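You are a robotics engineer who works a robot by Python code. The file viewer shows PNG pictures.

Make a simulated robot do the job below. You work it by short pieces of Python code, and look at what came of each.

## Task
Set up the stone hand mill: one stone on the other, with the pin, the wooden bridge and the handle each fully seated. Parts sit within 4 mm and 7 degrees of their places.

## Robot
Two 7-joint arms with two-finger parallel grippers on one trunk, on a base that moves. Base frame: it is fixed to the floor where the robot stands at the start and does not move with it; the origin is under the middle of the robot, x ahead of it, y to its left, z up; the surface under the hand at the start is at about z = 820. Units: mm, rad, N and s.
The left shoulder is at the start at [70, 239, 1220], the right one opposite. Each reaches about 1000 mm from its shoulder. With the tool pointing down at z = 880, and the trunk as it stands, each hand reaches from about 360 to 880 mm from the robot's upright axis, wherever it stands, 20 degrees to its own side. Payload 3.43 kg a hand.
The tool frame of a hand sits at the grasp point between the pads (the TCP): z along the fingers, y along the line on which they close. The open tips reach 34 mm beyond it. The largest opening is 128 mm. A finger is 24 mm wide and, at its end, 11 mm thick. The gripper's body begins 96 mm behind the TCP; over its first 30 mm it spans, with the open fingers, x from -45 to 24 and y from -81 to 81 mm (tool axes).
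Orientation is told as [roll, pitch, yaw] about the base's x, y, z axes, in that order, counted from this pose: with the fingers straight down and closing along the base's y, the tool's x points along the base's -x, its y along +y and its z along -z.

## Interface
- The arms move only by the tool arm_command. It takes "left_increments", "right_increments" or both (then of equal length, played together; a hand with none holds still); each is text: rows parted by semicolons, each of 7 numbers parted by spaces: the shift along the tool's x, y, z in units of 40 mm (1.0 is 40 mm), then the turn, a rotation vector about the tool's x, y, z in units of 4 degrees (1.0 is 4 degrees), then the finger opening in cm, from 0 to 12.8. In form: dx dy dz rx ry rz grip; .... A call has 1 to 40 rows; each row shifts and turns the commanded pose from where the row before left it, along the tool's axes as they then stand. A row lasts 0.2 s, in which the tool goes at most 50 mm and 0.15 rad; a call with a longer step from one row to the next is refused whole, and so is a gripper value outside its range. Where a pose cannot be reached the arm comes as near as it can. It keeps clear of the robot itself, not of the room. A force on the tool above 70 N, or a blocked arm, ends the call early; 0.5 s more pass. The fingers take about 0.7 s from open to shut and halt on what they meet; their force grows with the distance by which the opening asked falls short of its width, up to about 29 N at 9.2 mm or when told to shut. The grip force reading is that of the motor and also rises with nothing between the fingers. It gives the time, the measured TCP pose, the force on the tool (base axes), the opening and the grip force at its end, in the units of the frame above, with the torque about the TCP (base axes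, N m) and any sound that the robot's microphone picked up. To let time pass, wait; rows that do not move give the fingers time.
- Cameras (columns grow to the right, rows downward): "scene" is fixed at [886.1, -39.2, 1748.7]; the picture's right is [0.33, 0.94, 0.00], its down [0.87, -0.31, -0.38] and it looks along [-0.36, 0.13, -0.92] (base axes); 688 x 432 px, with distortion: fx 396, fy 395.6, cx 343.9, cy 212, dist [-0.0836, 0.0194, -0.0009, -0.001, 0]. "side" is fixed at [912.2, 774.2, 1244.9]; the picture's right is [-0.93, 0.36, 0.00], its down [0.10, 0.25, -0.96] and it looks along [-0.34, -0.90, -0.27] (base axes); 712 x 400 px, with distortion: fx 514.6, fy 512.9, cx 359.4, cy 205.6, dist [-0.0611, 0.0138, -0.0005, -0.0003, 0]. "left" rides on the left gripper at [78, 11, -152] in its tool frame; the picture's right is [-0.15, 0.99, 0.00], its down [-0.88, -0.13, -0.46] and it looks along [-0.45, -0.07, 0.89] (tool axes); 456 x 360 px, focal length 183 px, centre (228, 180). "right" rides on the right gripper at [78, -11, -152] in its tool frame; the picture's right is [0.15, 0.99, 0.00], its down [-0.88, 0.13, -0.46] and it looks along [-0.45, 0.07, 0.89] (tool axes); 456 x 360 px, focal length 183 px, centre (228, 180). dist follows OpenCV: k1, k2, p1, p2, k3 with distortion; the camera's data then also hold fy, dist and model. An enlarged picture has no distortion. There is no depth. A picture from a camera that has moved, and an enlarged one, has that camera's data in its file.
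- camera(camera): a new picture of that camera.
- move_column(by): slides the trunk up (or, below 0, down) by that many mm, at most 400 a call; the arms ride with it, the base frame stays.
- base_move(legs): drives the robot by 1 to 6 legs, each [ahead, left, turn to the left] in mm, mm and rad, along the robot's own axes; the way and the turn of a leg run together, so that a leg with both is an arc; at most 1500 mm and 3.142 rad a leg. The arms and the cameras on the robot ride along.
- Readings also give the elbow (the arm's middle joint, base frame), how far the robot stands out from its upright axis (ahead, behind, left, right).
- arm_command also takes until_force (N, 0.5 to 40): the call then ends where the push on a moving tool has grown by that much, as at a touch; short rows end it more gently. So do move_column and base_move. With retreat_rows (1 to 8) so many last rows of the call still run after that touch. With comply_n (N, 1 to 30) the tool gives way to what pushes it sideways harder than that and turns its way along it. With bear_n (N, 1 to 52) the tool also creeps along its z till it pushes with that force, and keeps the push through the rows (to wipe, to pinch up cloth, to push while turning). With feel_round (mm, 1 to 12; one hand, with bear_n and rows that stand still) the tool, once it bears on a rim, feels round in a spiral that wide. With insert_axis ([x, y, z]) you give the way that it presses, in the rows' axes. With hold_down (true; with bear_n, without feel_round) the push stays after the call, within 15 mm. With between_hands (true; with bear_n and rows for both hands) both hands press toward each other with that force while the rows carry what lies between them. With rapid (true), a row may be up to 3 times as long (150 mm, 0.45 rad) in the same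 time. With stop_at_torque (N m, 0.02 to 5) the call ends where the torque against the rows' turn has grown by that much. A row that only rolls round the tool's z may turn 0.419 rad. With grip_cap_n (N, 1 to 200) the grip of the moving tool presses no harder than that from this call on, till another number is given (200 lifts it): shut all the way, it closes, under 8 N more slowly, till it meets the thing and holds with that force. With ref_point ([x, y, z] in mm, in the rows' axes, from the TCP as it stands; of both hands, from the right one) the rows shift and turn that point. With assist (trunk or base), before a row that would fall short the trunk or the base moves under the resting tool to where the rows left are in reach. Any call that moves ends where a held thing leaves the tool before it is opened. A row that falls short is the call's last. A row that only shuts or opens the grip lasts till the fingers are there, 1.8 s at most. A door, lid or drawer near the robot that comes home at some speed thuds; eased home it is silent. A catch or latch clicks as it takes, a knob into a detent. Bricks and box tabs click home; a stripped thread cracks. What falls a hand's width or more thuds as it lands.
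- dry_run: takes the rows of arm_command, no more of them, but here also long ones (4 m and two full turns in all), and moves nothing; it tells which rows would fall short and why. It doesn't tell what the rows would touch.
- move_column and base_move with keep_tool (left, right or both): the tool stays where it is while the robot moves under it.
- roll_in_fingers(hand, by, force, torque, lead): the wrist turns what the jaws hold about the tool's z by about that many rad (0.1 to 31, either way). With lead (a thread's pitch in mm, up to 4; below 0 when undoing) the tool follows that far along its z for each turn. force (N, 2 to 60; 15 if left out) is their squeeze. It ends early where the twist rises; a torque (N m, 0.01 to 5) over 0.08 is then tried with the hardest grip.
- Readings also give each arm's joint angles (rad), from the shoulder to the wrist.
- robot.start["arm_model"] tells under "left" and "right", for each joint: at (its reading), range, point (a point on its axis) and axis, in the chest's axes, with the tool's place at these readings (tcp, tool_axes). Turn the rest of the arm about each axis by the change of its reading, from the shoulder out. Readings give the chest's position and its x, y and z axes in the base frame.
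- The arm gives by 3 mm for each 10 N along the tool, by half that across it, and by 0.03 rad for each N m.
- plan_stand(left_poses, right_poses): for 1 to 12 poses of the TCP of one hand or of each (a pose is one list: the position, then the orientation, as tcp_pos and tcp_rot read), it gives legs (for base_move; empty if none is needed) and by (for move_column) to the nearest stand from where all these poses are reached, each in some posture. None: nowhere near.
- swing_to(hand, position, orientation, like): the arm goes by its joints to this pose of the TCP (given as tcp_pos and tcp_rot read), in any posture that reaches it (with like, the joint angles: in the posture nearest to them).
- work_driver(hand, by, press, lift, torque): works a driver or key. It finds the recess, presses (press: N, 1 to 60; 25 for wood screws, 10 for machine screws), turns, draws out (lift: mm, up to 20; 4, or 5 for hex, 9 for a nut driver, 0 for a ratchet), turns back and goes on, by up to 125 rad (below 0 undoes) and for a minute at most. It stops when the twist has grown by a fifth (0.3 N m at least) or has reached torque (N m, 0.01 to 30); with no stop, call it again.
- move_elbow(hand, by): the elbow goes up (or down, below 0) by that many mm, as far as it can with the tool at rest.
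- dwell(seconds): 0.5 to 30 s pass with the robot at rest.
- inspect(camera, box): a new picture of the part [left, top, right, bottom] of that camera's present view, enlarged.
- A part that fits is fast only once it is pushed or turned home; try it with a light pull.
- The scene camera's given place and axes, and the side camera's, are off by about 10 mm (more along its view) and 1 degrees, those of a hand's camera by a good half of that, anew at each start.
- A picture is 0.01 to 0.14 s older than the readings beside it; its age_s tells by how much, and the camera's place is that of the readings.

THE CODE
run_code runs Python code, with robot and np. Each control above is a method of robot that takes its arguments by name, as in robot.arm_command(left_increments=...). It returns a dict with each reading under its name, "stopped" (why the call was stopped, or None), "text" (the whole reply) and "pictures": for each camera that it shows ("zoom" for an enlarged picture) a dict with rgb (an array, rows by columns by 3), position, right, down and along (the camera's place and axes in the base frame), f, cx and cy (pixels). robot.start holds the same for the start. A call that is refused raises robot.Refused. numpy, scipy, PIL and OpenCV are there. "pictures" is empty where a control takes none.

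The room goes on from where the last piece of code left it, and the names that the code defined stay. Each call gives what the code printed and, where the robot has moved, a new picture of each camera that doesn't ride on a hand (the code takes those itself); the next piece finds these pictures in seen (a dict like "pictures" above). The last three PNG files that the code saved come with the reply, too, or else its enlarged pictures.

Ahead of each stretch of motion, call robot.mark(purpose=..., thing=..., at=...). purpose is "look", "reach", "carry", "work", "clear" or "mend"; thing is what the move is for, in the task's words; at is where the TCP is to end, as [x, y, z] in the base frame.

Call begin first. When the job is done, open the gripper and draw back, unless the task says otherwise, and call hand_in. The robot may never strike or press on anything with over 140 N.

Request:
begin()

```text
The code runs in /workdir/runs/start0.
clock: 0.0
left_tcp_pos: [536.5, 339.6, 1160.8]
left_tcp_rot: [0.0, 0.002, 0.002]
left_wrist_force: [0.3, 0.1, -0.5]
left_wrist_torque: [-0.05, 0.01, 0.01]
left_gripper_width: 127.9
left_finger_force: 0.0
left_joint angles: [1.663, 0.967, -1.185, 1.895, -1.361, 1.986, -2.157]
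left_elbow: [334.3, 574.4, 1256.0]
right_tcp_pos: [506.1, -131.8, 1190.6]
right_tcp_rot: [0.0, 0.002, 0.001]
right_wrist_force: [-0.7, 0.2, -0.4]
right_wrist_torque: [0.0, 0.0, 0.02]
right_gripper_width: 128.0
right_finger_force: 0.1
right_joint angles: [1.974, 0.597, -1.504, 1.948, -1.152, 1.712, -1.749]
right_elbow: [411.4, -450.2, 1365.6]
trunk travel left (down, up): [-700.0, 240.0]
robot x, y, heading: [-3.3, 3.8, -0.001]
stands out: [593.0, 299.0, 658.0, 521.0]
chest position: [4.4, 0.9, 1220.1]
chest axes: [[1.0, 0.0, -0.004], [0.0, 1.0, -0.0007], [0.004, 0.0007, 1.0]]
at 0 s; pictures: scene, side
```

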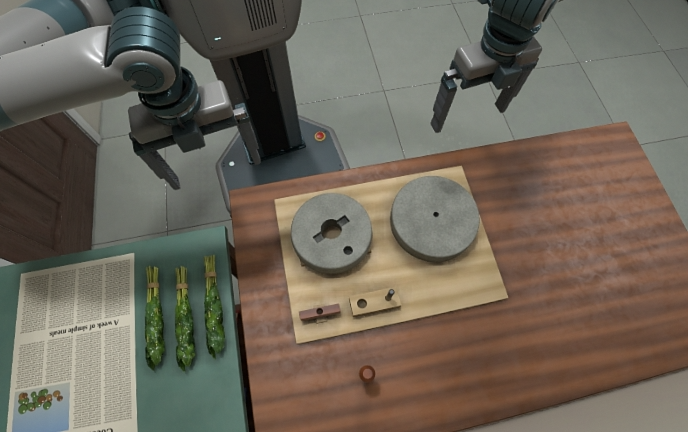

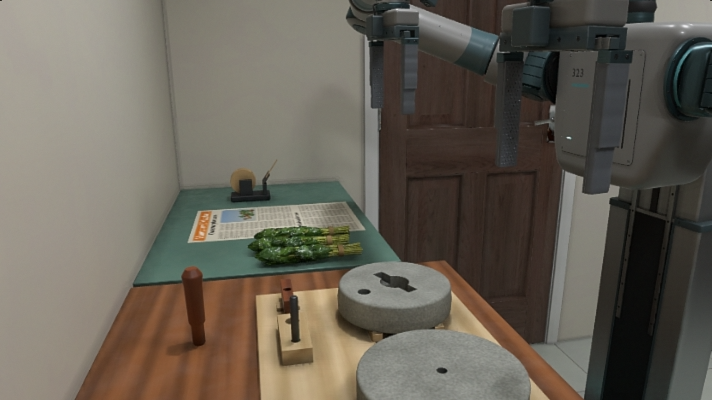

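```python
from PIL import Image
import cv2
print(robot.start.keys())
print(robot.start['arm_model'])
def save(p,name,scale=1):
    im=Image.fromarray(p['rgb'].astype(np.uint8))
    if scale!=1: im=im.resize((int(im.width*scale),int(im.height*scale)),Image.LANCZOS)
    im.save(name)
Z={}
def insp(cam,box,name):
    r=robot.inspect(camera=cam,box=box)
    p=r['pictures']['zoom']; Z[name]=p
    save(p,name+'.png')
    print(name,p['rgb'].shape,{k:v for k,v in p.items() if k!='rgb'})
    return p
insp('scene',[280,180,390,290],'s_up')
insp('scene',[290,275,410,335],'s_small')
insp('side',[260,250,470,380],'d_all')
```

```text
dict_keys(['stopped', 'text', 'clock', 'left_tcp_pos', 'left_tcp_rot', 'left_wrist_force', 'left_wrist_torque', 'left_gripper_width', 'left_finger_force', 'left_joint angles', 'left_elbow', 'right_tcp_pos', 'right_tcp_rot', 'right_wrist_force', 'right_wrist_torque', 'right_gripper_width', 'right_finger_force', 'right_joint angles', 'right_elbow', 'trunk travel left (down, up)', 'robot x, y, heading', 'stands out', 'chest position', 'chest axes', 'pictures', 'arm_model'])
{'left': {'at': [1.66347, 0.96639, -1.18543, 1.89473, -1.36205, 1.98584, -2.15793], 'range': [[-1.15192, 2.96706], [-0.40143, 2.56563], [-2.56563, 2.56563], [0.03491, 2.51327], [-2.86234, 2.86234], [-2.00713, 2.00713], [-3.00197, 3.00197]], 'point': [[65.2, 162.4, 0.7], [65.2, 238.6, 0.8], [137.9, 344.3, 7.9], [331.1, 573.8, 39.1], [410.5, 511.8, 89.3], [526.1, 337.5, 182.3], [526.4, 337.5, 127.3]], 'axis': [[0.0, -1.0, -0.0007], [-0.0965, -0.0007, 0.9953], [-0.5656, -0.8228, -0.0554], [0.3973, -0.213, -0.8926], [-0.505, 0.7614, -0.4065], [0.8319, 0.5549, 0.0057], [-0.0068, -0.0002, 1.0]], 'slides': [False, False, False, False, False, False, False], 'tcp': [527.7, 337.6, -53.7], 'tool_axes':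 [[-1.0, -0.001, -0.0068], [-0.001, 1.0, 0.0002], [0.0068, 0.0002, -1.0]]}, 'right': {'at': [1.97327, 0.59603, -1.5043, 1.94744, -1.15262, 1.71234, -1.74812], 'range': [[-1.15192, 2.96706], [-0.40143, 2.56563], [-2.56563, 2.56563], [0.03491, 2.51327], [-2.86234, 2.86234], [-2.00713, 2.00713], [-3.00197, 3.00197]], 'point': [[65.2, -164.2, 0.5], [65.2, -240.3, 0.4], [162.9, -312.5, 42.4], [406.7, -454.0, 149.6], [454.5, -356.2, 178.4], [494.4, -133.2, 211.1], [494.8, -133.2, 156.1]], 'axis': [[0.0, -1.0, -0.0007], [0.3953, 0.0007, -0.9186], [0.7601, -0.5616, 0.3267], [-0.4287, -0.0556, 0.9017], [0.1745, 0.9742, 0.143], [-0.9841, 0.1773, -0.0066], [0.0069, 0.0008, -1.0]], 'slides': [False, False, False, False, False, False, False], 'tcp': [496.0, -133.0, -24.9], 'tool_axes': [[-1.0, 0.0008, -0.0069], [0.0008, 1.0, 0.0008], [0.0069, 0.0008, -1.0]]}}
s_up (433, 688, 3) {'position': array([ 886.1,  -39.2, 1748.7]), 'right': array([0.332 , 0.9433, 0.    ]), 'down': array([ 0.8716, -0.3068, -0.3825]), 'along': array([-0.3608,  0.127 , -0.924 ]), 'f': 1551.6, 'cx': 378.9, 'cy': 125.6, 'age_s': 0.054}
s_small (433, 688, 3) {'position': array([ 886.1,  -39.2, 1748.7]), 'right': array([0.332 , 0.9433, 0.    ]), 'down': array([ 0.8716, -0.3068, -0.3825]), 'along': array([-0.3608,  0.127 , -0.924 ]), 'f': 2247.5, 'cx': 308.4, 'cy': -316.5, 'age_s': 0.054}
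d_all (398, 712, 3) {'position': array([ 912.2,  774.2, 1244.9]), 'right': array([-0.9346,  0.3556,  0.    ]), 'down': array([ 0.0965,  0.2537, -0.9625]), 'along': array([-0.3423, -0.8995, -0.2714]), 'f': 1547.6, 'cx': 338.7, 'cy': -134.2, 'age_s': 0.068}
at 0 s; pictures: s_up.png, s_small.png, d_all.png
```

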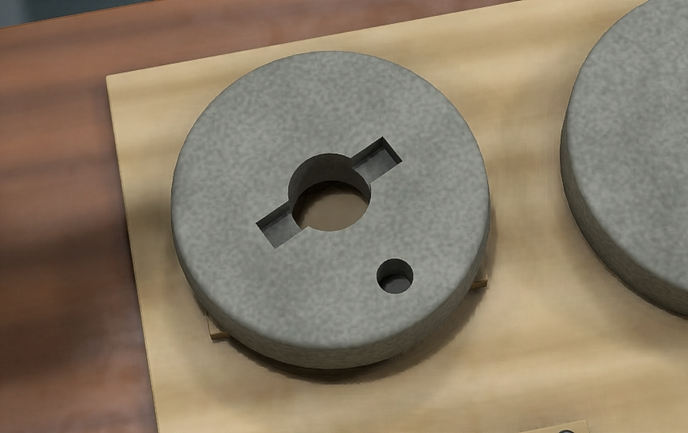

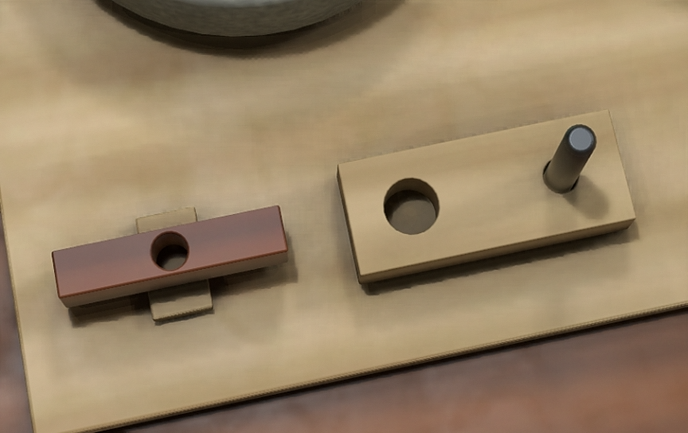

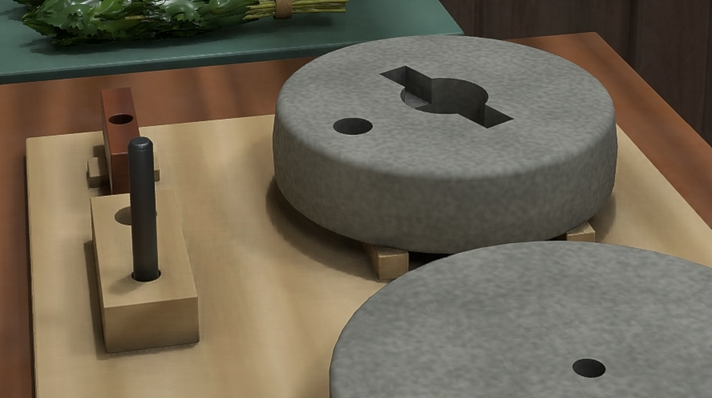

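```python
insp('scene',[380,165,490,275],'s_low')
insp('side',[160,255,240,355],'d_handle')
insp('side',[340,310,550,400],'d_low')
```

```text
s_low (433, 688, 3) {'position': array([ 886.1,  -39.2, 1748.7]), 'right': array([0.332 , 0.9433, 0.    ]), 'down': array([ 0.8716, -0.3068, -0.3825]), 'along': array([-0.3608,  0.127 , -0.924 ]), 'f': 1536.9, 'cx': -13.9, 'cy': 184.6, 'age_s': 0.054}
d_handle (398, 712, 3) {'position': array([ 912.2,  774.2, 1244.9]), 'right': array([-0.9346,  0.3556,  0.    ]), 'down': array([ 0.0965,  0.2537, -0.9625]), 'along': array([-0.3423, -0.8995, -0.2714]), 'f': 1999.1, 'cx': 981.5, 'cy': -193.4, 'age_s': 0.068}
d_low (398, 712, 3) {'position': array([ 912.2,  774.2, 1244.9]), 'right': array([-0.9346,  0.3556,  0.    ]), 'down': array([ 0.0965,  0.2537, -0.9625]), 'along': array([-0.3423, -0.8995, -0.2714]), 'f': 1715.9, 'cx': 65.1, 'cy': -307.4, 'age_s': 0.068}
at 0 s; pictures: s_low.png, d_handle.png, d_low.png
```

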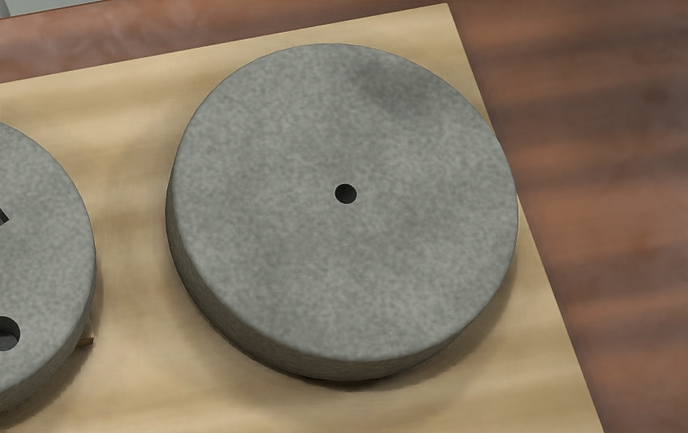

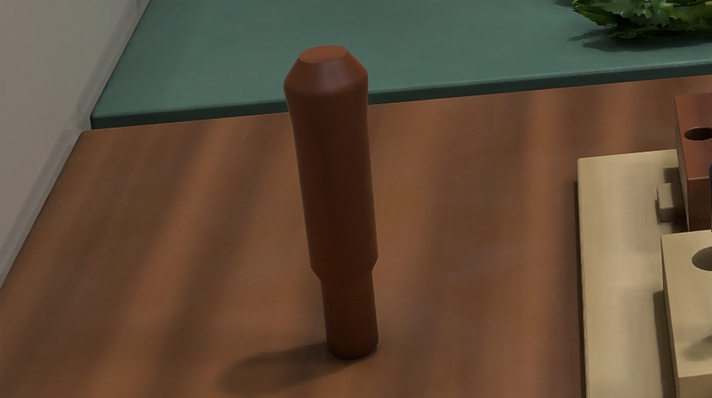

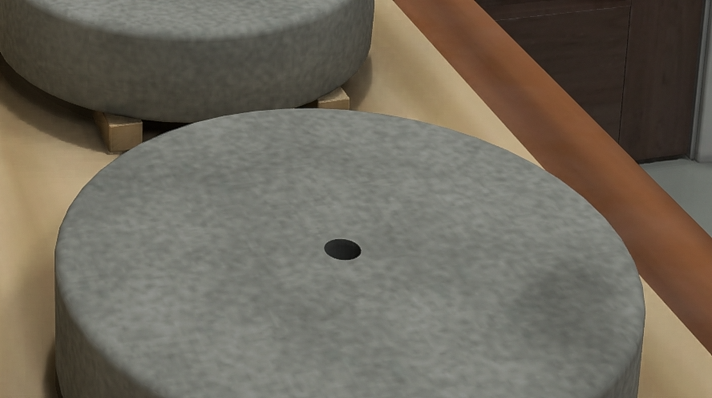

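```python
insp('scene',[335,350,405,405],'s_handle')
insp('side',[255,275,335,370],'d_small')
insp('side',[330,255,460,345],'d_up')
```

```text
s_handle (433, 688, 3) {'position': array([ 886.1,  -39.2, 1748.7]), 'right': array([0.332 , 0.9433, 0.    ]), 'down': array([ 0.8716, -0.3068, -0.3825]), 'along': array([-0.3608,  0.127 , -0.924 ]), 'f': 2954.8, 'cx': 143.7, 'cy': -1042.6, 'age_s': 0.054}
d_small (398, 712, 3) {'position': array([ 912.2,  774.2, 1244.9]), 'right': array([-0.9346,  0.3556,  0.    ]), 'down': array([ 0.0965,  0.2537, -0.9625]), 'along': array([-0.3423, -0.8995, -0.2714]), 'f': 2116.7, 'cx': 622.7, 'cy': -287.0, 'age_s': 0.068}
d_up (398, 712, 3) {'position': array([ 912.2,  774.2, 1244.9]), 'right': array([-0.9346,  0.3556,  0.    ]), 'down': array([ 0.0965,  0.2537, -0.9625]), 'along': array([-0.3423, -0.8995, -0.2714]), 'f': 2240.3, 'cx': 199.6, 'cy': -216.0, 'age_s': 0.068}
at 0 s; pictures: s_handle.png, d_small.png, d_up.png
```

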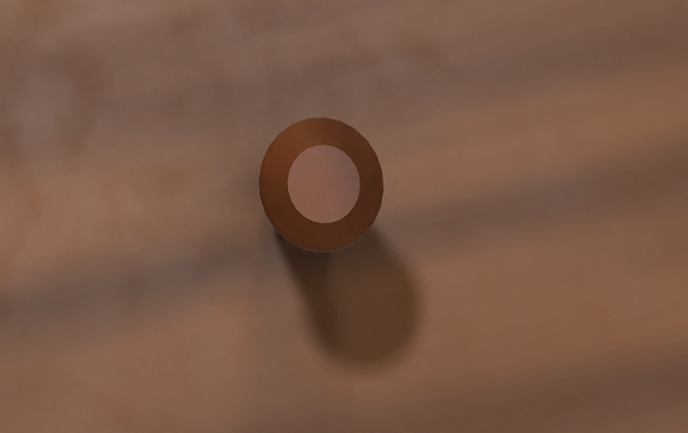

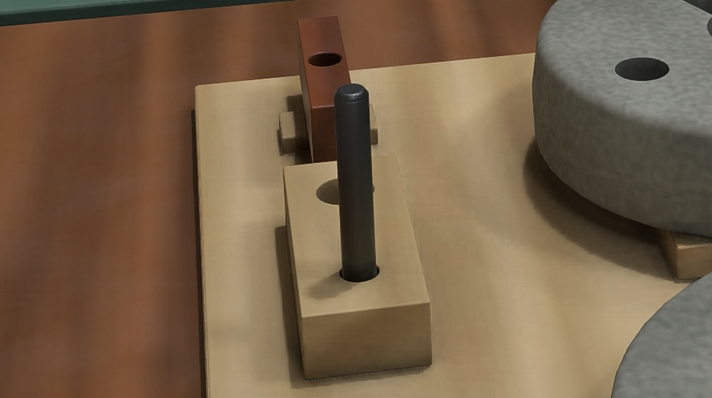

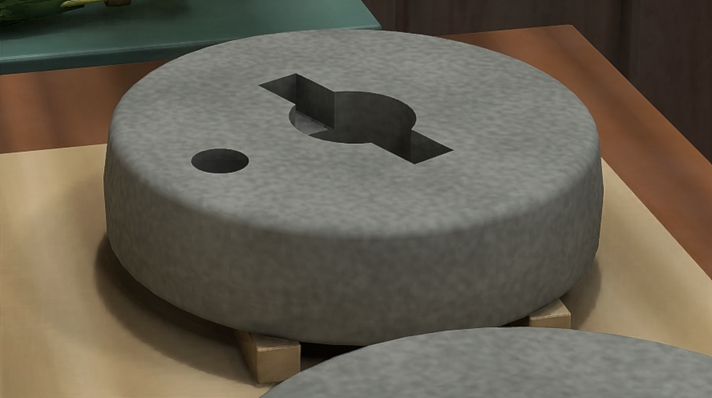

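```python
def ray(p,u,v):
    d=np.array(p['along'])+np.array(p['right'])*(u-p['cx'])/p['f']+np.array(p['down'])*(v-p['cy'])/p.get('fy',p['f'])
    return np.array(p['position'],float),d/np.linalg.norm(d)
def tri(*obs):
    A=np.zeros((3,3));b=np.zeros(3);rs=[]
    for p,u,v in obs:
        if isinstance(p,str):p=Z[p]
        o,d=ray(p,u,v);M=np.eye(3)-np.outer(d,d);A+=M;b+=M@o;rs.append((o,M))
    X=np.linalg.solve(A,b)
    return X.round(1),[round(float(np.linalg.norm(M@(X-o))),1) for o,M in rs]
def onz(p,u,v,z):
    if isinstance(p,str):p=Z[p]
    o,d=ray(p,u,v);return (o+d*(z-o[2])/d[2]).round(1)
def proj(p,X):
    if isinstance(p,str):p=Z[p]
    d=np.array(X,float)-p['position'];z=d@p['along']
    return np.array([p['cx']+p['f']*(d@p['right'])/z,p['cy']+p['f']*(d@p['down'])/z]).round(1)
print('low hole',tri(('s_low',345.7,193.7),('d_low',342.5,249.3)))
print('handle hole',tri(('s_up',395,276),('d_up',220,160.5)))
print('eye',tri(('s_up',329.5,192),('d_up',352.5,117)))
print('slot corners',tri(('s_up',384,137),('d_up',453.5,150)),tri(('s_up',403,160),('d_up',414,164)),tri(('s_up',255.5,224),('d_up',297,73)),tri(('s_up',274.5,248.5),('d_up',259,85)))
print('pin top',tri(('s_small',581,138),('d_small',351,90)))
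print('pin base',tri(('s_small',561,176),('d_small',360,272)))
print('bridge hole',tri(('s_small',170,250),('d_small',324.5,60)))
print('handle top',tri(('s_handle',324,184),('d_handle',322.5,53)))
print('board corner',tri(('s_up',107,76),('d_all',612,121)))
print('block corner top',tri(('s_small',636,219),('d_small',302,317)),tri(('s_small',609,110),('d_small',429,303)))
for c in ['left','right']:
    r=robot.camera(camera=c);p=r['pictures'][c];Z[c+'0']=p;save(p,c+'0.png',2);print({k:v for k,v in p.items() if k!='rgb'})
```

```text
low hole (array([620.2, 289.3, 871.9]), [2.8, 2.8])
handle hole (array([635.7,  58.4, 881. ]), [4.0, 4.0])
eye (array([573.1,  39.5, 880.3]), [4.4, 4.4])
slot corners (array([550.7,  81.9, 881. ]), [4.5, 4.5]) (array([569.3,  87.5, 881.1]), [3.8, 3.8]) (array([576.9,  -8.1, 880.3]), [5.1, 5.1]) (array([595.6,  -2.4, 880.4]), [4.6, 4.6])
pin top (array([763.6, 110.1, 917.9]), [2.8, 2.8])
pin base (array([763.8, 109.8, 846.3]), [3.7, 3.7])
bridge hole (array([740.6, -46. , 856.8]), [4.3, 4.3])
handle top (array([898.4,   3.6, 940. ]), [3.6, 3.6])
board corner (array([403.8, -66.1, 787.6]), [10.6, 10.6])
block corner top (array([789.4, 131.4, 846.3]), [3.6, 3.6]) (array([745.9, 138. , 846. ]), [3.4, 3.4])
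{'position': array([ 459.9,  351. , 1311.7]), 'right': array([ 0.1471,  0.9892, -0.0012]), 'down': array([ 0.8818, -0.1305,  0.4533]), 'along': array([ 0.4482, -0.0678, -0.8914]), 'f': 183.2, 'cx': 228.0, 'cy': 180.0, 'age_s': 0.038}
{'position': array([ 427.6, -143.8, 1342.8]), 'right': array([-1.454e-01,  9.893e-01,  9.000e-04]), 'down': array([0.8813, 0.1291, 0.4545]), 'along': array([ 0.4495,  0.0669, -0.8907]), 'f': 183.2, 'cx': 228.0, 'cy': 180.0, 'age_s': 0.025}
at 0 s; pictures: left0.png, right0.png
```

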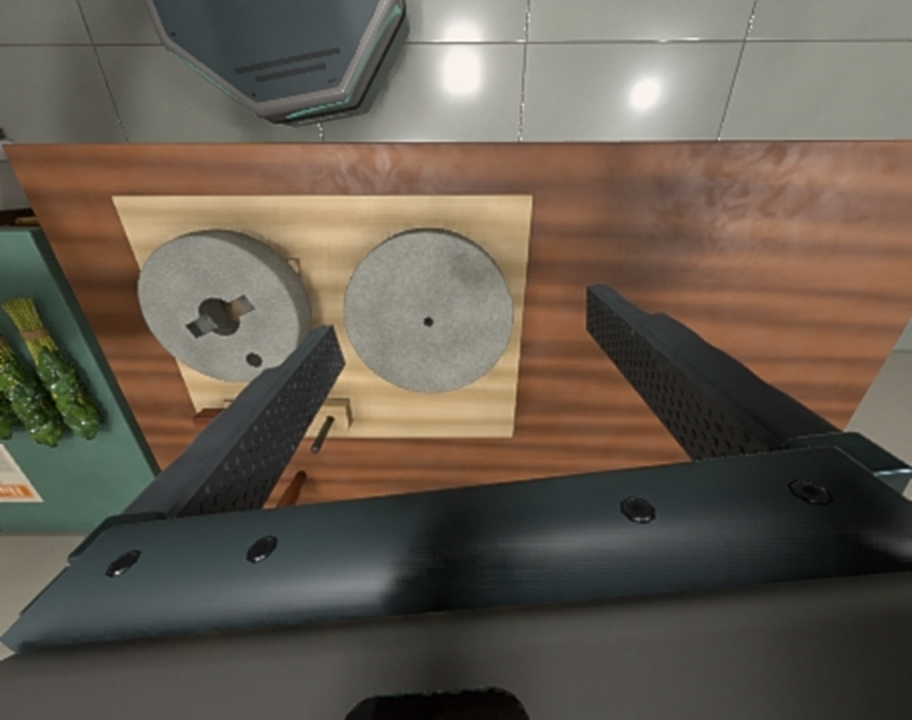

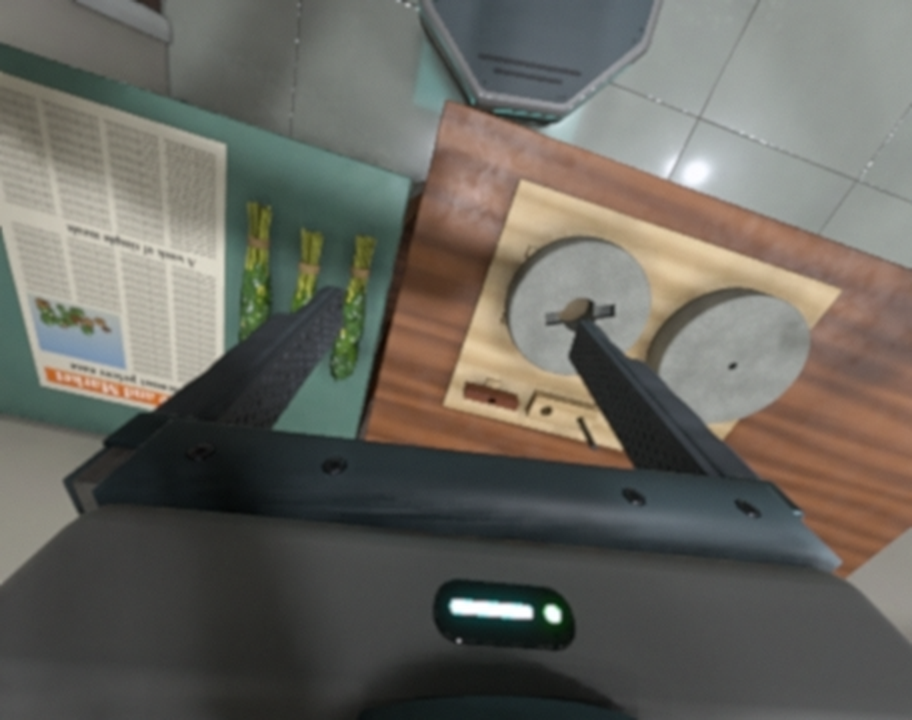

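```python
insp('scene',[420,70,530,140],'s_lf')
insp('scene',[150,130,270,200],'s_rf')
insp('side',[480,130,630,210],'d_lf')
```

```text
s_lf (433, 688, 3) {'position': array([ 886.1,  -39.2, 1748.7]), 'right': array([0.332 , 0.9433, 0.    ]), 'down': array([ 0.8716, -0.3068, -0.3825]), 'along': array([-0.3608,  0.127 , -0.924 ]), 'f': 2329.2, 'cx': -445.0, 'cy': 859.5, 'age_s': 0.054}
s_rf (433, 688, 3) {'position': array([ 886.1,  -39.2, 1748.7]), 'right': array([0.332 , 0.9433, 0.    ]), 'down': array([ 0.8716, -0.3068, -0.3825]), 'along': array([-0.3608,  0.127 , -0.924 ]), 'f': 2198.0, 'cx': 1099.1, 'cy': 482.5, 'age_s': 0.054}
d_lf (398, 712, 3) {'position': array([ 912.2,  774.2, 1244.9]), 'right': array([-0.9346,  0.3556,  0.    ]), 'down': array([ 0.0965,  0.2537, -0.9625]), 'along': array([-0.3423, -0.8995, -0.2714]), 'f': 2372.1, 'cx': -558.1, 'cy': 366.0, 'age_s': 0.068}
at 0 s; pictures: s_lf.png, s_rf.png, d_lf.png
```

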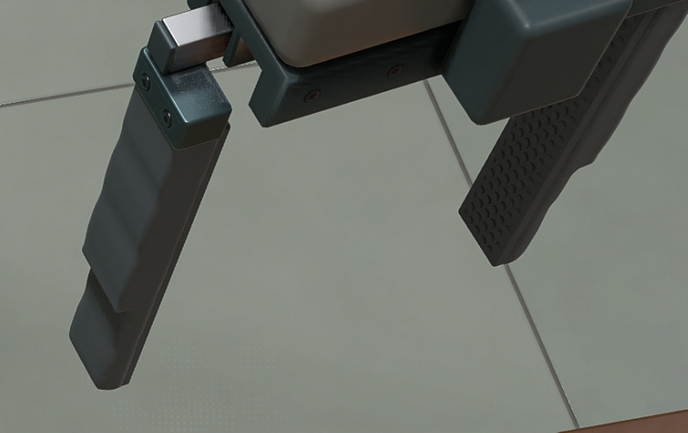

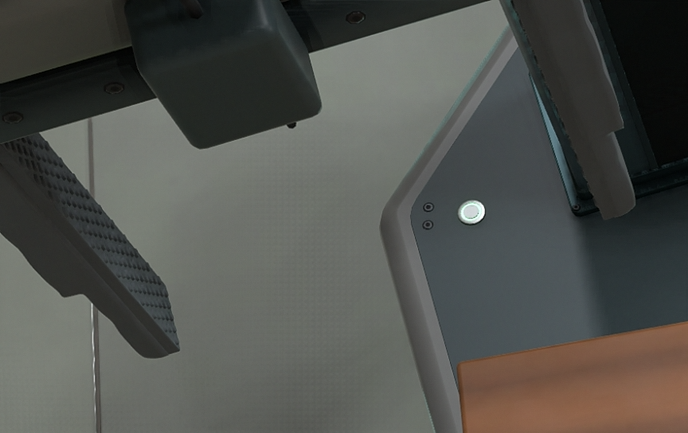

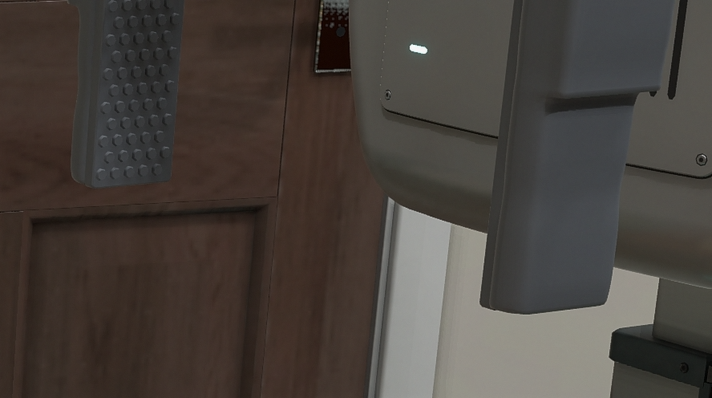

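```python
insp('side',[340,65,460,132],'d_rf')
insp('left',[55,95,175,195],'l_up')
insp('left',[155,95,275,225],'l_low')
```

```text
d_rf (398, 712, 3) {'position': array([ 912.2,  774.2, 1244.9]), 'right': array([-0.9346,  0.3556,  0.    ]), 'down': array([ 0.0965,  0.2537, -0.9625]), 'along': array([-0.3423, -0.8995, -0.2714]), 'f': 3008.8, 'cx': 116.6, 'cy': 830.0, 'age_s': 0.068}
l_up (360, 456, 3) {'position': array([ 459.9,  351. , 1311.7]), 'right': array([ 0.1471,  0.9892, -0.0012]), 'down': array([ 0.8818, -0.1305,  0.4533]), 'along': array([ 0.4482, -0.0678, -0.8914]), 'f': 659.6, 'cx': 634.8, 'cy': 306.0, 'age_s': 0.038}
l_low (360, 456, 3) {'position': array([ 459.9,  351. , 1311.7]), 'right': array([ 0.1471,  0.9892, -0.0012]), 'down': array([ 0.8818, -0.1305,  0.4533]), 'along': array([ 0.4482, -0.0678, -0.8914]), 'f': 507.4, 'cx': 264.0, 'cy': 235.4, 'age_s': 0.038}
at 0 s; pictures: d_rf.png, l_up.png, l_low.png
```

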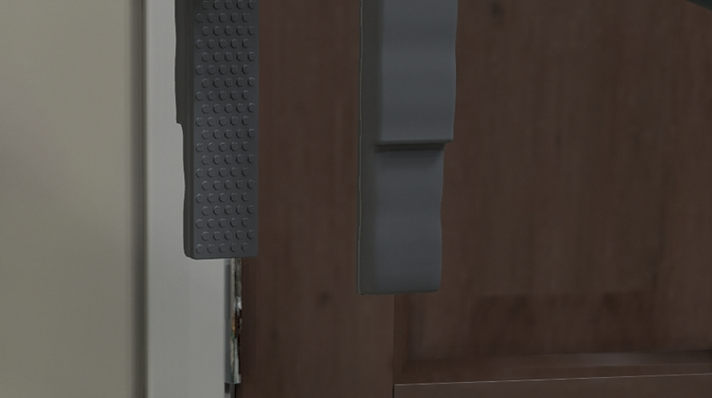

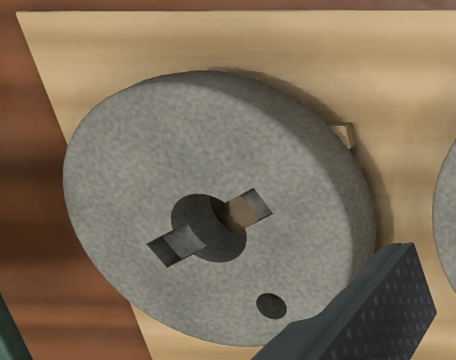

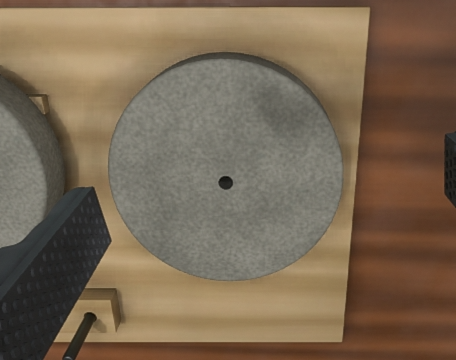

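```python
insp('right',[240,105,340,190],'r_up')
insp('right',[218,175,318,232],'r_small')
insp('left',[90,185,190,255],'l_small')
```

```text
r_up (360, 456, 3) {'position': array([ 427.6, -143.8, 1342.8]), 'right': array([-1.454e-01,  9.893e-01,  9.000e-04]), 'down': array([0.8813, 0.1291, 0.4545]), 'along': array([ 0.4495,  0.0669, -0.8907]), 'f': 776.0, 'cx': -34.6, 'cy': 317.6, 'age_s': 0.025}
r_small (360, 456, 3) {'position': array([ 427.6, -143.8, 1342.8]), 'right': array([-1.454e-01,  9.893e-01,  9.000e-04]), 'down': array([0.8813, 0.1291, 0.4545]), 'along': array([ 0.4495,  0.0669, -0.8907]), 'f': 835.5, 'cx': 45.6, 'cy': 72.8, 'age_s': 0.025}
l_small (360, 456, 3) {'position': array([ 459.9,  351. , 1311.7]), 'right': array([ 0.1471,  0.9892, -0.0012]), 'down': array([ 0.8818, -0.1305,  0.4533]), 'along': array([ 0.4482, -0.0678, -0.8914]), 'f': 835.5, 'cx': 629.3, 'cy': -2.4, 'age_s': 0.038}
at 0 s; pictures: r_up.png, r_small.png, l_small.png
```

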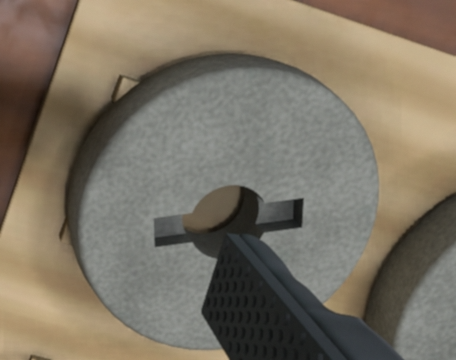

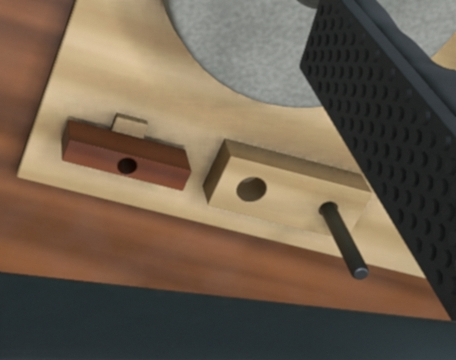

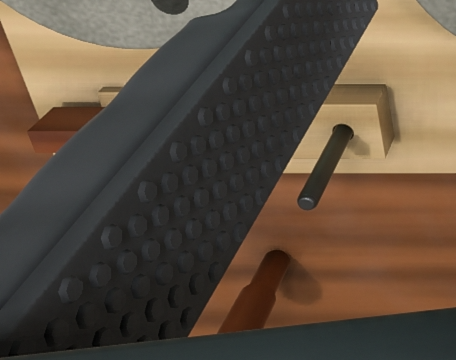

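```python
insp('right',[315,135,425,222],'r_low')
insp('left',[280,130,356,190],'l_f2')
insp('left',[125,150,201,210],'l_f1')
```

```text
r_low (360, 456, 3) {'position': array([ 427.6, -143.8, 1342.8]), 'right': array([-1.454e-01,  9.893e-01,  9.000e-04]), 'down': array([0.8813, 0.1291, 0.4545]), 'along': array([ 0.4495,  0.0669, -0.8907]), 'f': 758.2, 'cx': -359.6, 'cy': 186.2, 'age_s': 0.025}
l_f2 (360, 456, 3) {'position': array([ 459.9,  351. , 1311.7]), 'right': array([ 0.1471,  0.9892, -0.0012]), 'down': array([ 0.8818, -0.1305,  0.4533]), 'along': array([ 0.4482, -0.0678, -0.8914]), 'f': 1099.4, 'cx': -312.0, 'cy': 300.0, 'age_s': 0.038}
l_f1 (360, 456, 3) {'position': array([ 459.9,  351. , 1311.7]), 'right': array([ 0.1471,  0.9892, -0.0012]), 'down': array([ 0.8818, -0.1305,  0.4533]), 'along': array([ 0.4482, -0.0678, -0.8914]), 'f': 1099.4, 'cx': 618.0, 'cy': 180.0, 'age_s': 0.038}
at 0 s; pictures: r_low.png, l_f2.png, l_f1.png
```

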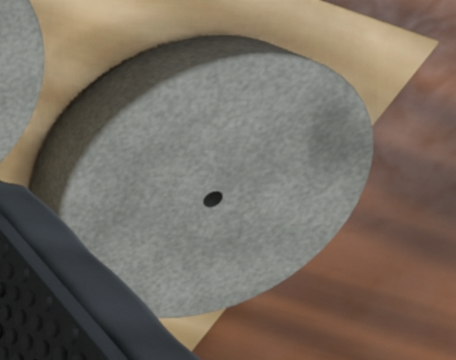

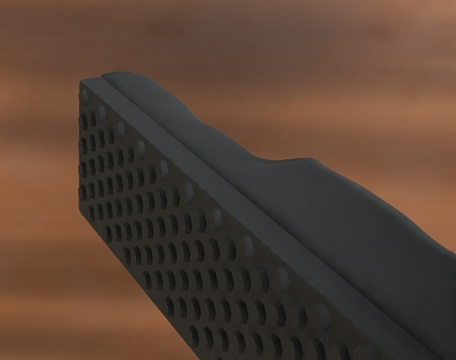

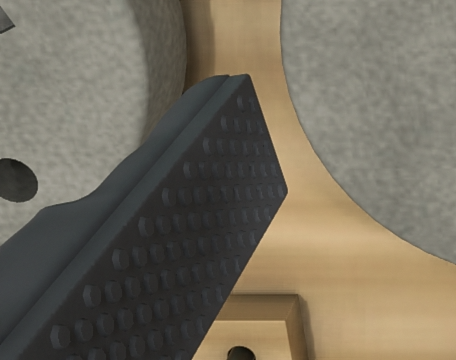

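```python
insp('right',[120,130,196,190],'r_f1')
insp('right',[265,145,341,205],'r_f2')
insp('scene',[265,155,520,350],'s_board')
```

```text
r_f1 (360, 456, 3) {'position': array([ 427.6, -143.8, 1342.8]), 'right': array([-1.454e-01,  9.893e-01,  9.000e-04]), 'down': array([0.8813, 0.1291, 0.4545]), 'along': array([ 0.4495,  0.0669, -0.8907]), 'f': 1099.4, 'cx': 648.0, 'cy': 300.0, 'age_s': 0.025}
r_f2 (360, 456, 3) {'position': array([ 427.6, -143.8, 1342.8]), 'right': array([-1.454e-01,  9.893e-01,  9.000e-04]), 'down': array([0.8813, 0.1291, 0.4545]), 'along': array([ 0.4495,  0.0669, -0.8907]), 'f': 1099.4, 'cx': -222.0, 'cy': 210.0, 'age_s': 0.025}
s_board (433, 688, 3) {'position': array([ 886.1,  -39.2, 1748.7]), 'right': array([0.332 , 0.9433, 0.    ]), 'down': array([ 0.8716, -0.3068, -0.3825]), 'along': array([-0.3608,  0.127 , -0.924 ]), 'f': 856.7, 'cx': 234.3, 'cy': 125.5, 'age_s': 0.054}
at 0 s; pictures: r_f1.png, r_f2.png, s_board.png
```

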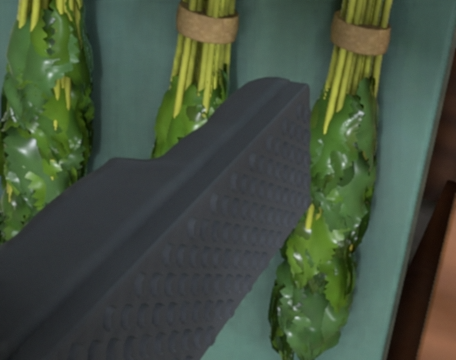

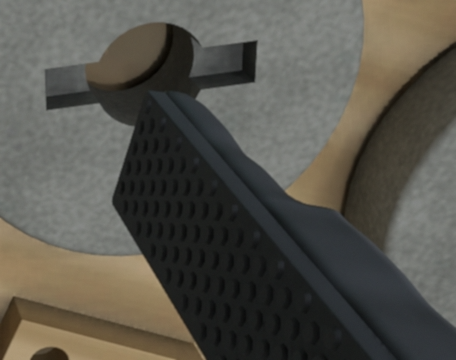

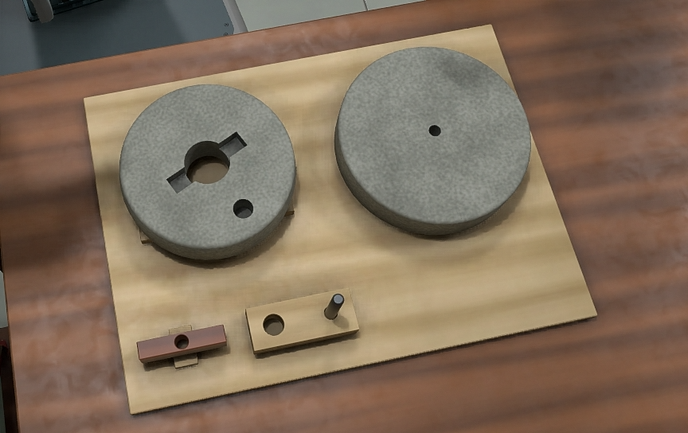

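```python
from scipy.spatial.transform import Rotation as Rot
from scipy.optimize import least_squares
R0=np.diag([-1.,1,-1])
def Rtool(rpy): return Rot.from_euler('xyz',rpy).as_matrix()@R0
def rpy_of(R): return Rot.from_matrix(R@R0.T).as_euler('xyz')
st=robot.start
CAM={'s':'scene','d':'side','l':'left','r':'right'}
OBS=[] # (name,pic,u,v,sigma)
def ob(n,*a,s=1.0):
    for pic,u,v in a: OBS.append((n,pic,u,v,s))
ob('lowhole',('s_low',345.7,193.7),('d_low',342.5,249.3),('l_low',225.7,182.7),('r_low',213,199))
ob('hhole',('s_up',395,276),('d_up',220,160.5),('l_up',271.5,306))
ob('sl1',('s_up',384,137),('d_up',453.5,150),('l_up',256,188),('r_up',303,198.5),('r_f2',257.5,40.5))
ob('sl2',('s_up',403,160),('d_up',414,164),('l_up',273,213),('r_up',301.5,226.5),('r_f2',256,81))
ob('sl3',('s_up',255.5,224),('d_up',297,73),('l_up',146,243),('r_up',154.5,218),('r_f2',45.5,69))
ob('sl4',('s_up',274.5,248.5),('d_up',259,85),('l_up',166,268),('r_up',155,246.5),('r_f2',47,109.5))
ob('pintop',('s_small',581,138),('d_small',351,90),('l_small',306.5,203),('r_small',361,272.5))
ob('pinbase',('s_small',561,176),('d_small',360,272),('l_small',343,132),('r_small',328,209),s=1.5)
ob('bhole',('s_small',170,250),('d_small',324.5,60),('r_small',127.5,165.5))
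ob('blkhole',('s_small',411.5,206),('r_small',251.5,189))
ob('htop',('s_handle',324,184),('d_handle',322.5,53))
ob('blk1',('s_small',636,219),('d_small',302,317),('l_small',384.5,157),s=1.5)
ob('blk2',('s_small',609,110),('d_small',429,303),('l_small',376,104),s=1.5)
ob('bc1',('s_up',107,76),('l_up',16,12),s=1.5)
ob('bc2',('s_low',446,3),('l_low',370,7.5),('r_low',439,42),s=1.5)
ob('bc3',('s_board',597,316),('l_low',343,342),s=1.5)
ob('bc4',('s_board',130,413),('d_small',195,86),('r_small',18,176),s=1.5)
TOBS=[] # (hand pose pos,R,width, sx, sy, pic,u,v,sigma)
def tob(r,hand,sx,sy,pic,u,v,s=2.0):
    TOBS.append((np.array(r[hand+'_tcp_pos']),Rtool(r[hand+'_tcp_rot']),r[hand+'_gripper_width'],sx,sy,pic,u,v,s))
for a in [(1,-1,'l_f1',248,74),(-1,-1,'l_f1',288,192),(1,1,'l_f2',79,80),(-1,1,'l_f2',79,209),(1,1,'s_lf',458,211),(-1,1,'s_lf',493,266),(-1,-1,'s_lf',129,384),(-1,-1,'d_lf',92,187),(1,-1,'d_lf',171,181),(-1,1,'d_lf',480,305)]: tob(st,'left',*a)
for a in [(1,-1,'r_f1',309,84),(-1,-1,'r_f1',311,205),(1,1,'r_f2',149,91),(-1,1,'r_f2',112,201),(-1,-1,'s_rf',180,350),(1,-1,'s_rf',168,292),(-1,-1,'d_rf',193,259),(1,-1,'d_rf',257,256),(-1,1,'d_rf',358,293)]: tob(st,'right',*a)
CORR={k:np.zeros(6) for k in 'sdlr'}
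def fix(pic,C=None):
    C=C or CORR
    p=Z[pic];c=C[pic[0]]
    A=np.array([p['right'],p['down'],p['along']],float).T
    U,_,Vt=np.linalg.svd(A);A=U@Vt
    A2=A@Rot.from_rotvec(c[3:]).as_matrix()
    return dict(position=np.array(p['position'])+A@c[:3],right=A2[:,0],down=A2[:,1],along=A2[:,2],f=p['f'],cx=p['cx'],cy=p['cy'])
def pj(p,X):
    d=np.array(X,float)-p['position'];z=d@p['along']
    return np.stack([p['cx']+p['f']*(d@p['right'])/z,p['cy']+p['f']*(d@p['down'])/z],-1)
LEVEL=[['sl1','sl2','sl3','sl4','hhole'],['bc1','bc2','bc3','bc4'],['blk1','blk2','pinbase','blkhole']]
VERT=[('pintop','pinbase',0.7)]
def BA(verbose=True):
    global CORR,PT,PAD
    names=sorted({o[0] for o in OBS})
    X0=[tri(*[(fix(o[1]),o[2],o[3]) for o in OBS if o[0]==n])[0] for n in names]
    x0=np.concatenate([CORR[k] for k in 'sdlr']+[np.array([11.5,0,34])]+X0)
    pics={o[1] for o in OBS}|{o[5] for o in TOBS}
    def res(x,det=False):
        C={k:x[6*i:6*i+6] for i,k in enumerate('sdlr')};pad=x[24:27];P=dict(zip(names,x[27:].reshape(-1,3)))
        F={p:fix(p,C) for p in pics};r=[];D=[]
        for n,pic,u,v,s in OBS:
            e=pj(F[pic],P[n])-[u,v];r+=list(e/s);D.append((n,pic,e.round(1)))
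        for pos,R,w,sx,sy,pic,u,v,s in TOBS:
            e=pj(F[pic],pos+R@np.array([sx*pad[0],sy*(w/2+pad[1]),pad[2]]))-[u,v];r+=list(e/s);D.append(((sx,sy),pic,e.round(1)))
        for k in 'sd': r+=list(C[k][:3]/[8,8,14])+list(C[k][3:]/0.015)
        for k in 'lr': r+=list(C[k][:3]/[4,4,7])+list(C[k][3:]/0.009)
        r+=list((pad-[11.7,0,34])/[0.6,0.6,0.6])
        for L in LEVEL:
            z=np.array([P[n][2] for n in L]);r+=list((z-z.mean())/0.3)
        for a,b,s in VERT: r+=list((P[a]-P[b])[:2]/s)
        return D if det else np.array(r)
    S=least_squares(res,x0,loss='soft_l1',f_scale=2,x_scale='jac')
    x=S.x;CORR={k:x[6*i:6*i+6] for i,k in enumerate('sdlr')};PAD=x[24:27];PT=dict(zip(names,x[27:].reshape(-1,3)))
    cov=np.linalg.inv(S.jac.T@S.jac);sd=np.sqrt(np.diag(cov))[27:].reshape(-1,3)
    if verbose:
        print('cost',S.cost,'pad',PAD.round(2))
        for k in CORR: print(k,CORR[k][:3].round(1),np.degrees(CORR[k][3:]).round(2))
        for n,s in zip(names,sd): print(n,PT[n].round(1),s.round(1))
        print([d for d in res(x,True) if np.abs(d[2]).max()>1.8])
BA()
```

```text
cost 19.86309211145531 pad [11.63  1.09 34.04]
s [-1.8  0.4  5.2] [0.43 0.28 0.63]
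d [ 1.9 -2.6  8.8] [ 0.13 -0.32  0.27]
l [-0.6  1.5  8.8] [-0.21 -0.36  0.23]
r [-2.5  5.6 -3.5] [-0.12  0.02  0.24]
bc1 [427.9 -61.  830. ] [1.4 1.1 1.4]
bc2 [502.7 432.5 830. ] [1.2 1.2 1.4]
bc3 [858.6 379.1 830. ] [1.8 1.5 1.4]
bc4 [ 783.2 -114.9  830. ] [1.2 1.1 1.4]
bhole [738.9 -43.4 866.2] [0.9 0.5 1.2]
blk1 [787.5 131.1 855. ] [1.  0.6 1.2]
blk2 [744.8 138.  855. ] [1.  0.6 1.2]
blkhole [753.3  50.7 855. ] [1.  0.5 1.3]
hhole [636.2  60.4 890. ] [0.8 0.5 0.9]
htop [894.6   3.9 947.1] [0.8 0.6 1.5]
lowhole [622.1 288.5 880.9] [0.9 0.6 1. ]
pinbase [762.3 110.1 855.1] [1.  0.5 1.2]
pintop [762.1 110.2 925.3] [0.8 0.4 1.1]
sl1 [552.8  84.  890. ] [0.8 0.5 0.9]
sl2 [570.9  89.2 890. ] [0.8 0.5 0.9]
sl3 [578.2  -4.5 890. ] [0.8 0.5 0.9]
sl4 [596.8   0.9 890.1] [0.8 0.5 0.9]
[((-1, -1), 's_rf', array([1.4, 2.5])), ((1, -1), 's_rf', array([-1.4, -4.7]))]
at 0 s; pictures: none, as the robot has not moved
```

```python
def oz(pic,u,v,z): return onz(fix(pic),u,v,z)
def tr(*o): return tri(*[(fix(p),u,v) for p,u,v in o])
def show(pic,curves,name,scale=2,box=None):
    im=Z[pic]['rgb'].astype(np.uint8);im=cv2.resize(im,None,fx=scale,fy=scale,interpolation=cv2.INTER_CUBIC)
    F=fix(pic)
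    cols=[(255,0,0),(0,255,0),(0,128,255),(255,255,0),(255,0,255),(0,255,255)]
    for i,c in enumerate(curves):
        for q in pj(F,np.atleast_2d(c)):
            cv2.circle(im,(int(round(q[0]*scale)),int(round(q[1]*scale))),1,cols[i%6],-1)
    Image.fromarray(im).save(name)
def circ(c,r,z=None,n=90):
    t=np.linspace(0,2*np.pi,n,endpoint=False)
    return np.stack([c[0]+r*np.cos(t),c[1]+r*np.sin(t),np.full(n,c[2] if z is None else z)],1)
UC=np.mean([PT['sl%d'%i] for i in range(1,5)],0);print('upper centre',UC)
sd=(PT['sl1']+PT['sl2']-PT['sl3']-PT['sl4'])/2;print('slot len',np.linalg.norm(sd),'dir',np.degrees(np.arctan2(sd[1],sd[0])),'w',np.linalg.norm(PT['sl1']-PT['sl2']),np.linalg.norm(PT['sl3']-PT['sl4']))
print('hh',np.linalg.norm(PT['hhole']-UC))
B=[oz('s_small',u,v,866.2) for u,v in [(52,251),(279,205.5),(287,250),(59,297)]];print(B,[np.linalg.norm(B[i]-B[(i+1)%4]) for i in range(4)],np.mean(B,0))
bd=B[1]+B[2]-B[0]-B[3];print('bridge dir',np.degrees(np.arctan2(bd[1],bd[0])))
print('bridge hole d',np.linalg.norm(oz('s_small',151,252,866)-oz('s_small',189,248,866)))
print('low hole d',np.linalg.norm(oz('s_low',335,193,881)-oz('s_low',356.5,194,881)))
print('hhole d',np.linalg.norm(oz('s_up',376.7,276,890)-oz('s_up',413.5,276,890)))
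print('eye d',np.linalg.norm(oz('d_up',289,117,890)-oz('d_up',416,117,890)))
print('pin d',np.linalg.norm(oz('d_small',343,270,856)-oz('d_small',376,270,856)))
print('handle d',np.linalg.norm(oz('s_handle',259,184,937)-oz('s_handle',383,184,937)))
show('d_up',[circ(UC,95,845),circ(UC,93,884),circ(UC,25,890),circ(PT['hhole'],11)],'a.png')
show('s_up',[circ(UC,95,845),circ(UC,93,884),circ(UC,25,890),circ(UC,25,845),circ(PT['hhole'],11),circ(PT['hhole'],11,865)],'b.png')
H=PT['htop']
show('d_handle',[circ(H,10,820),circ(H,10.5,855),circ(H,13,861),circ(H,16,937),circ(H,9.5,947)],'c.png')
```

```text
upper centre [574.65725302  42.39706063 890.01430099]
slot len 92.00900498251822 dir 106.20161067823099 w 18.849091075998228 19.351515383546413
hh 64.11630536738686
[array([723.5, -85.9, 866.2]), array([737.1,   1.5, 866.2]), array([754.1,  -1.3, 866.2]), array([740.8, -88.6, 866.2])] [np.float64(88.45179478111228), np.float64(17.229045243425418), np.float64(88.30730434114723), np.float64(17.50942603285437)] [738.875 -43.575 866.2  ]
bridge dir 81.24644441568532
bridge hole d 14.649232061783998
low hole d 13.0
hhole d 21.0684598392953
eye d 48.76474136094642
pin d 11.681181447096845
handle d 31.286578592105567
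at 0 s; pictures: a.png, b.png, c.png
```

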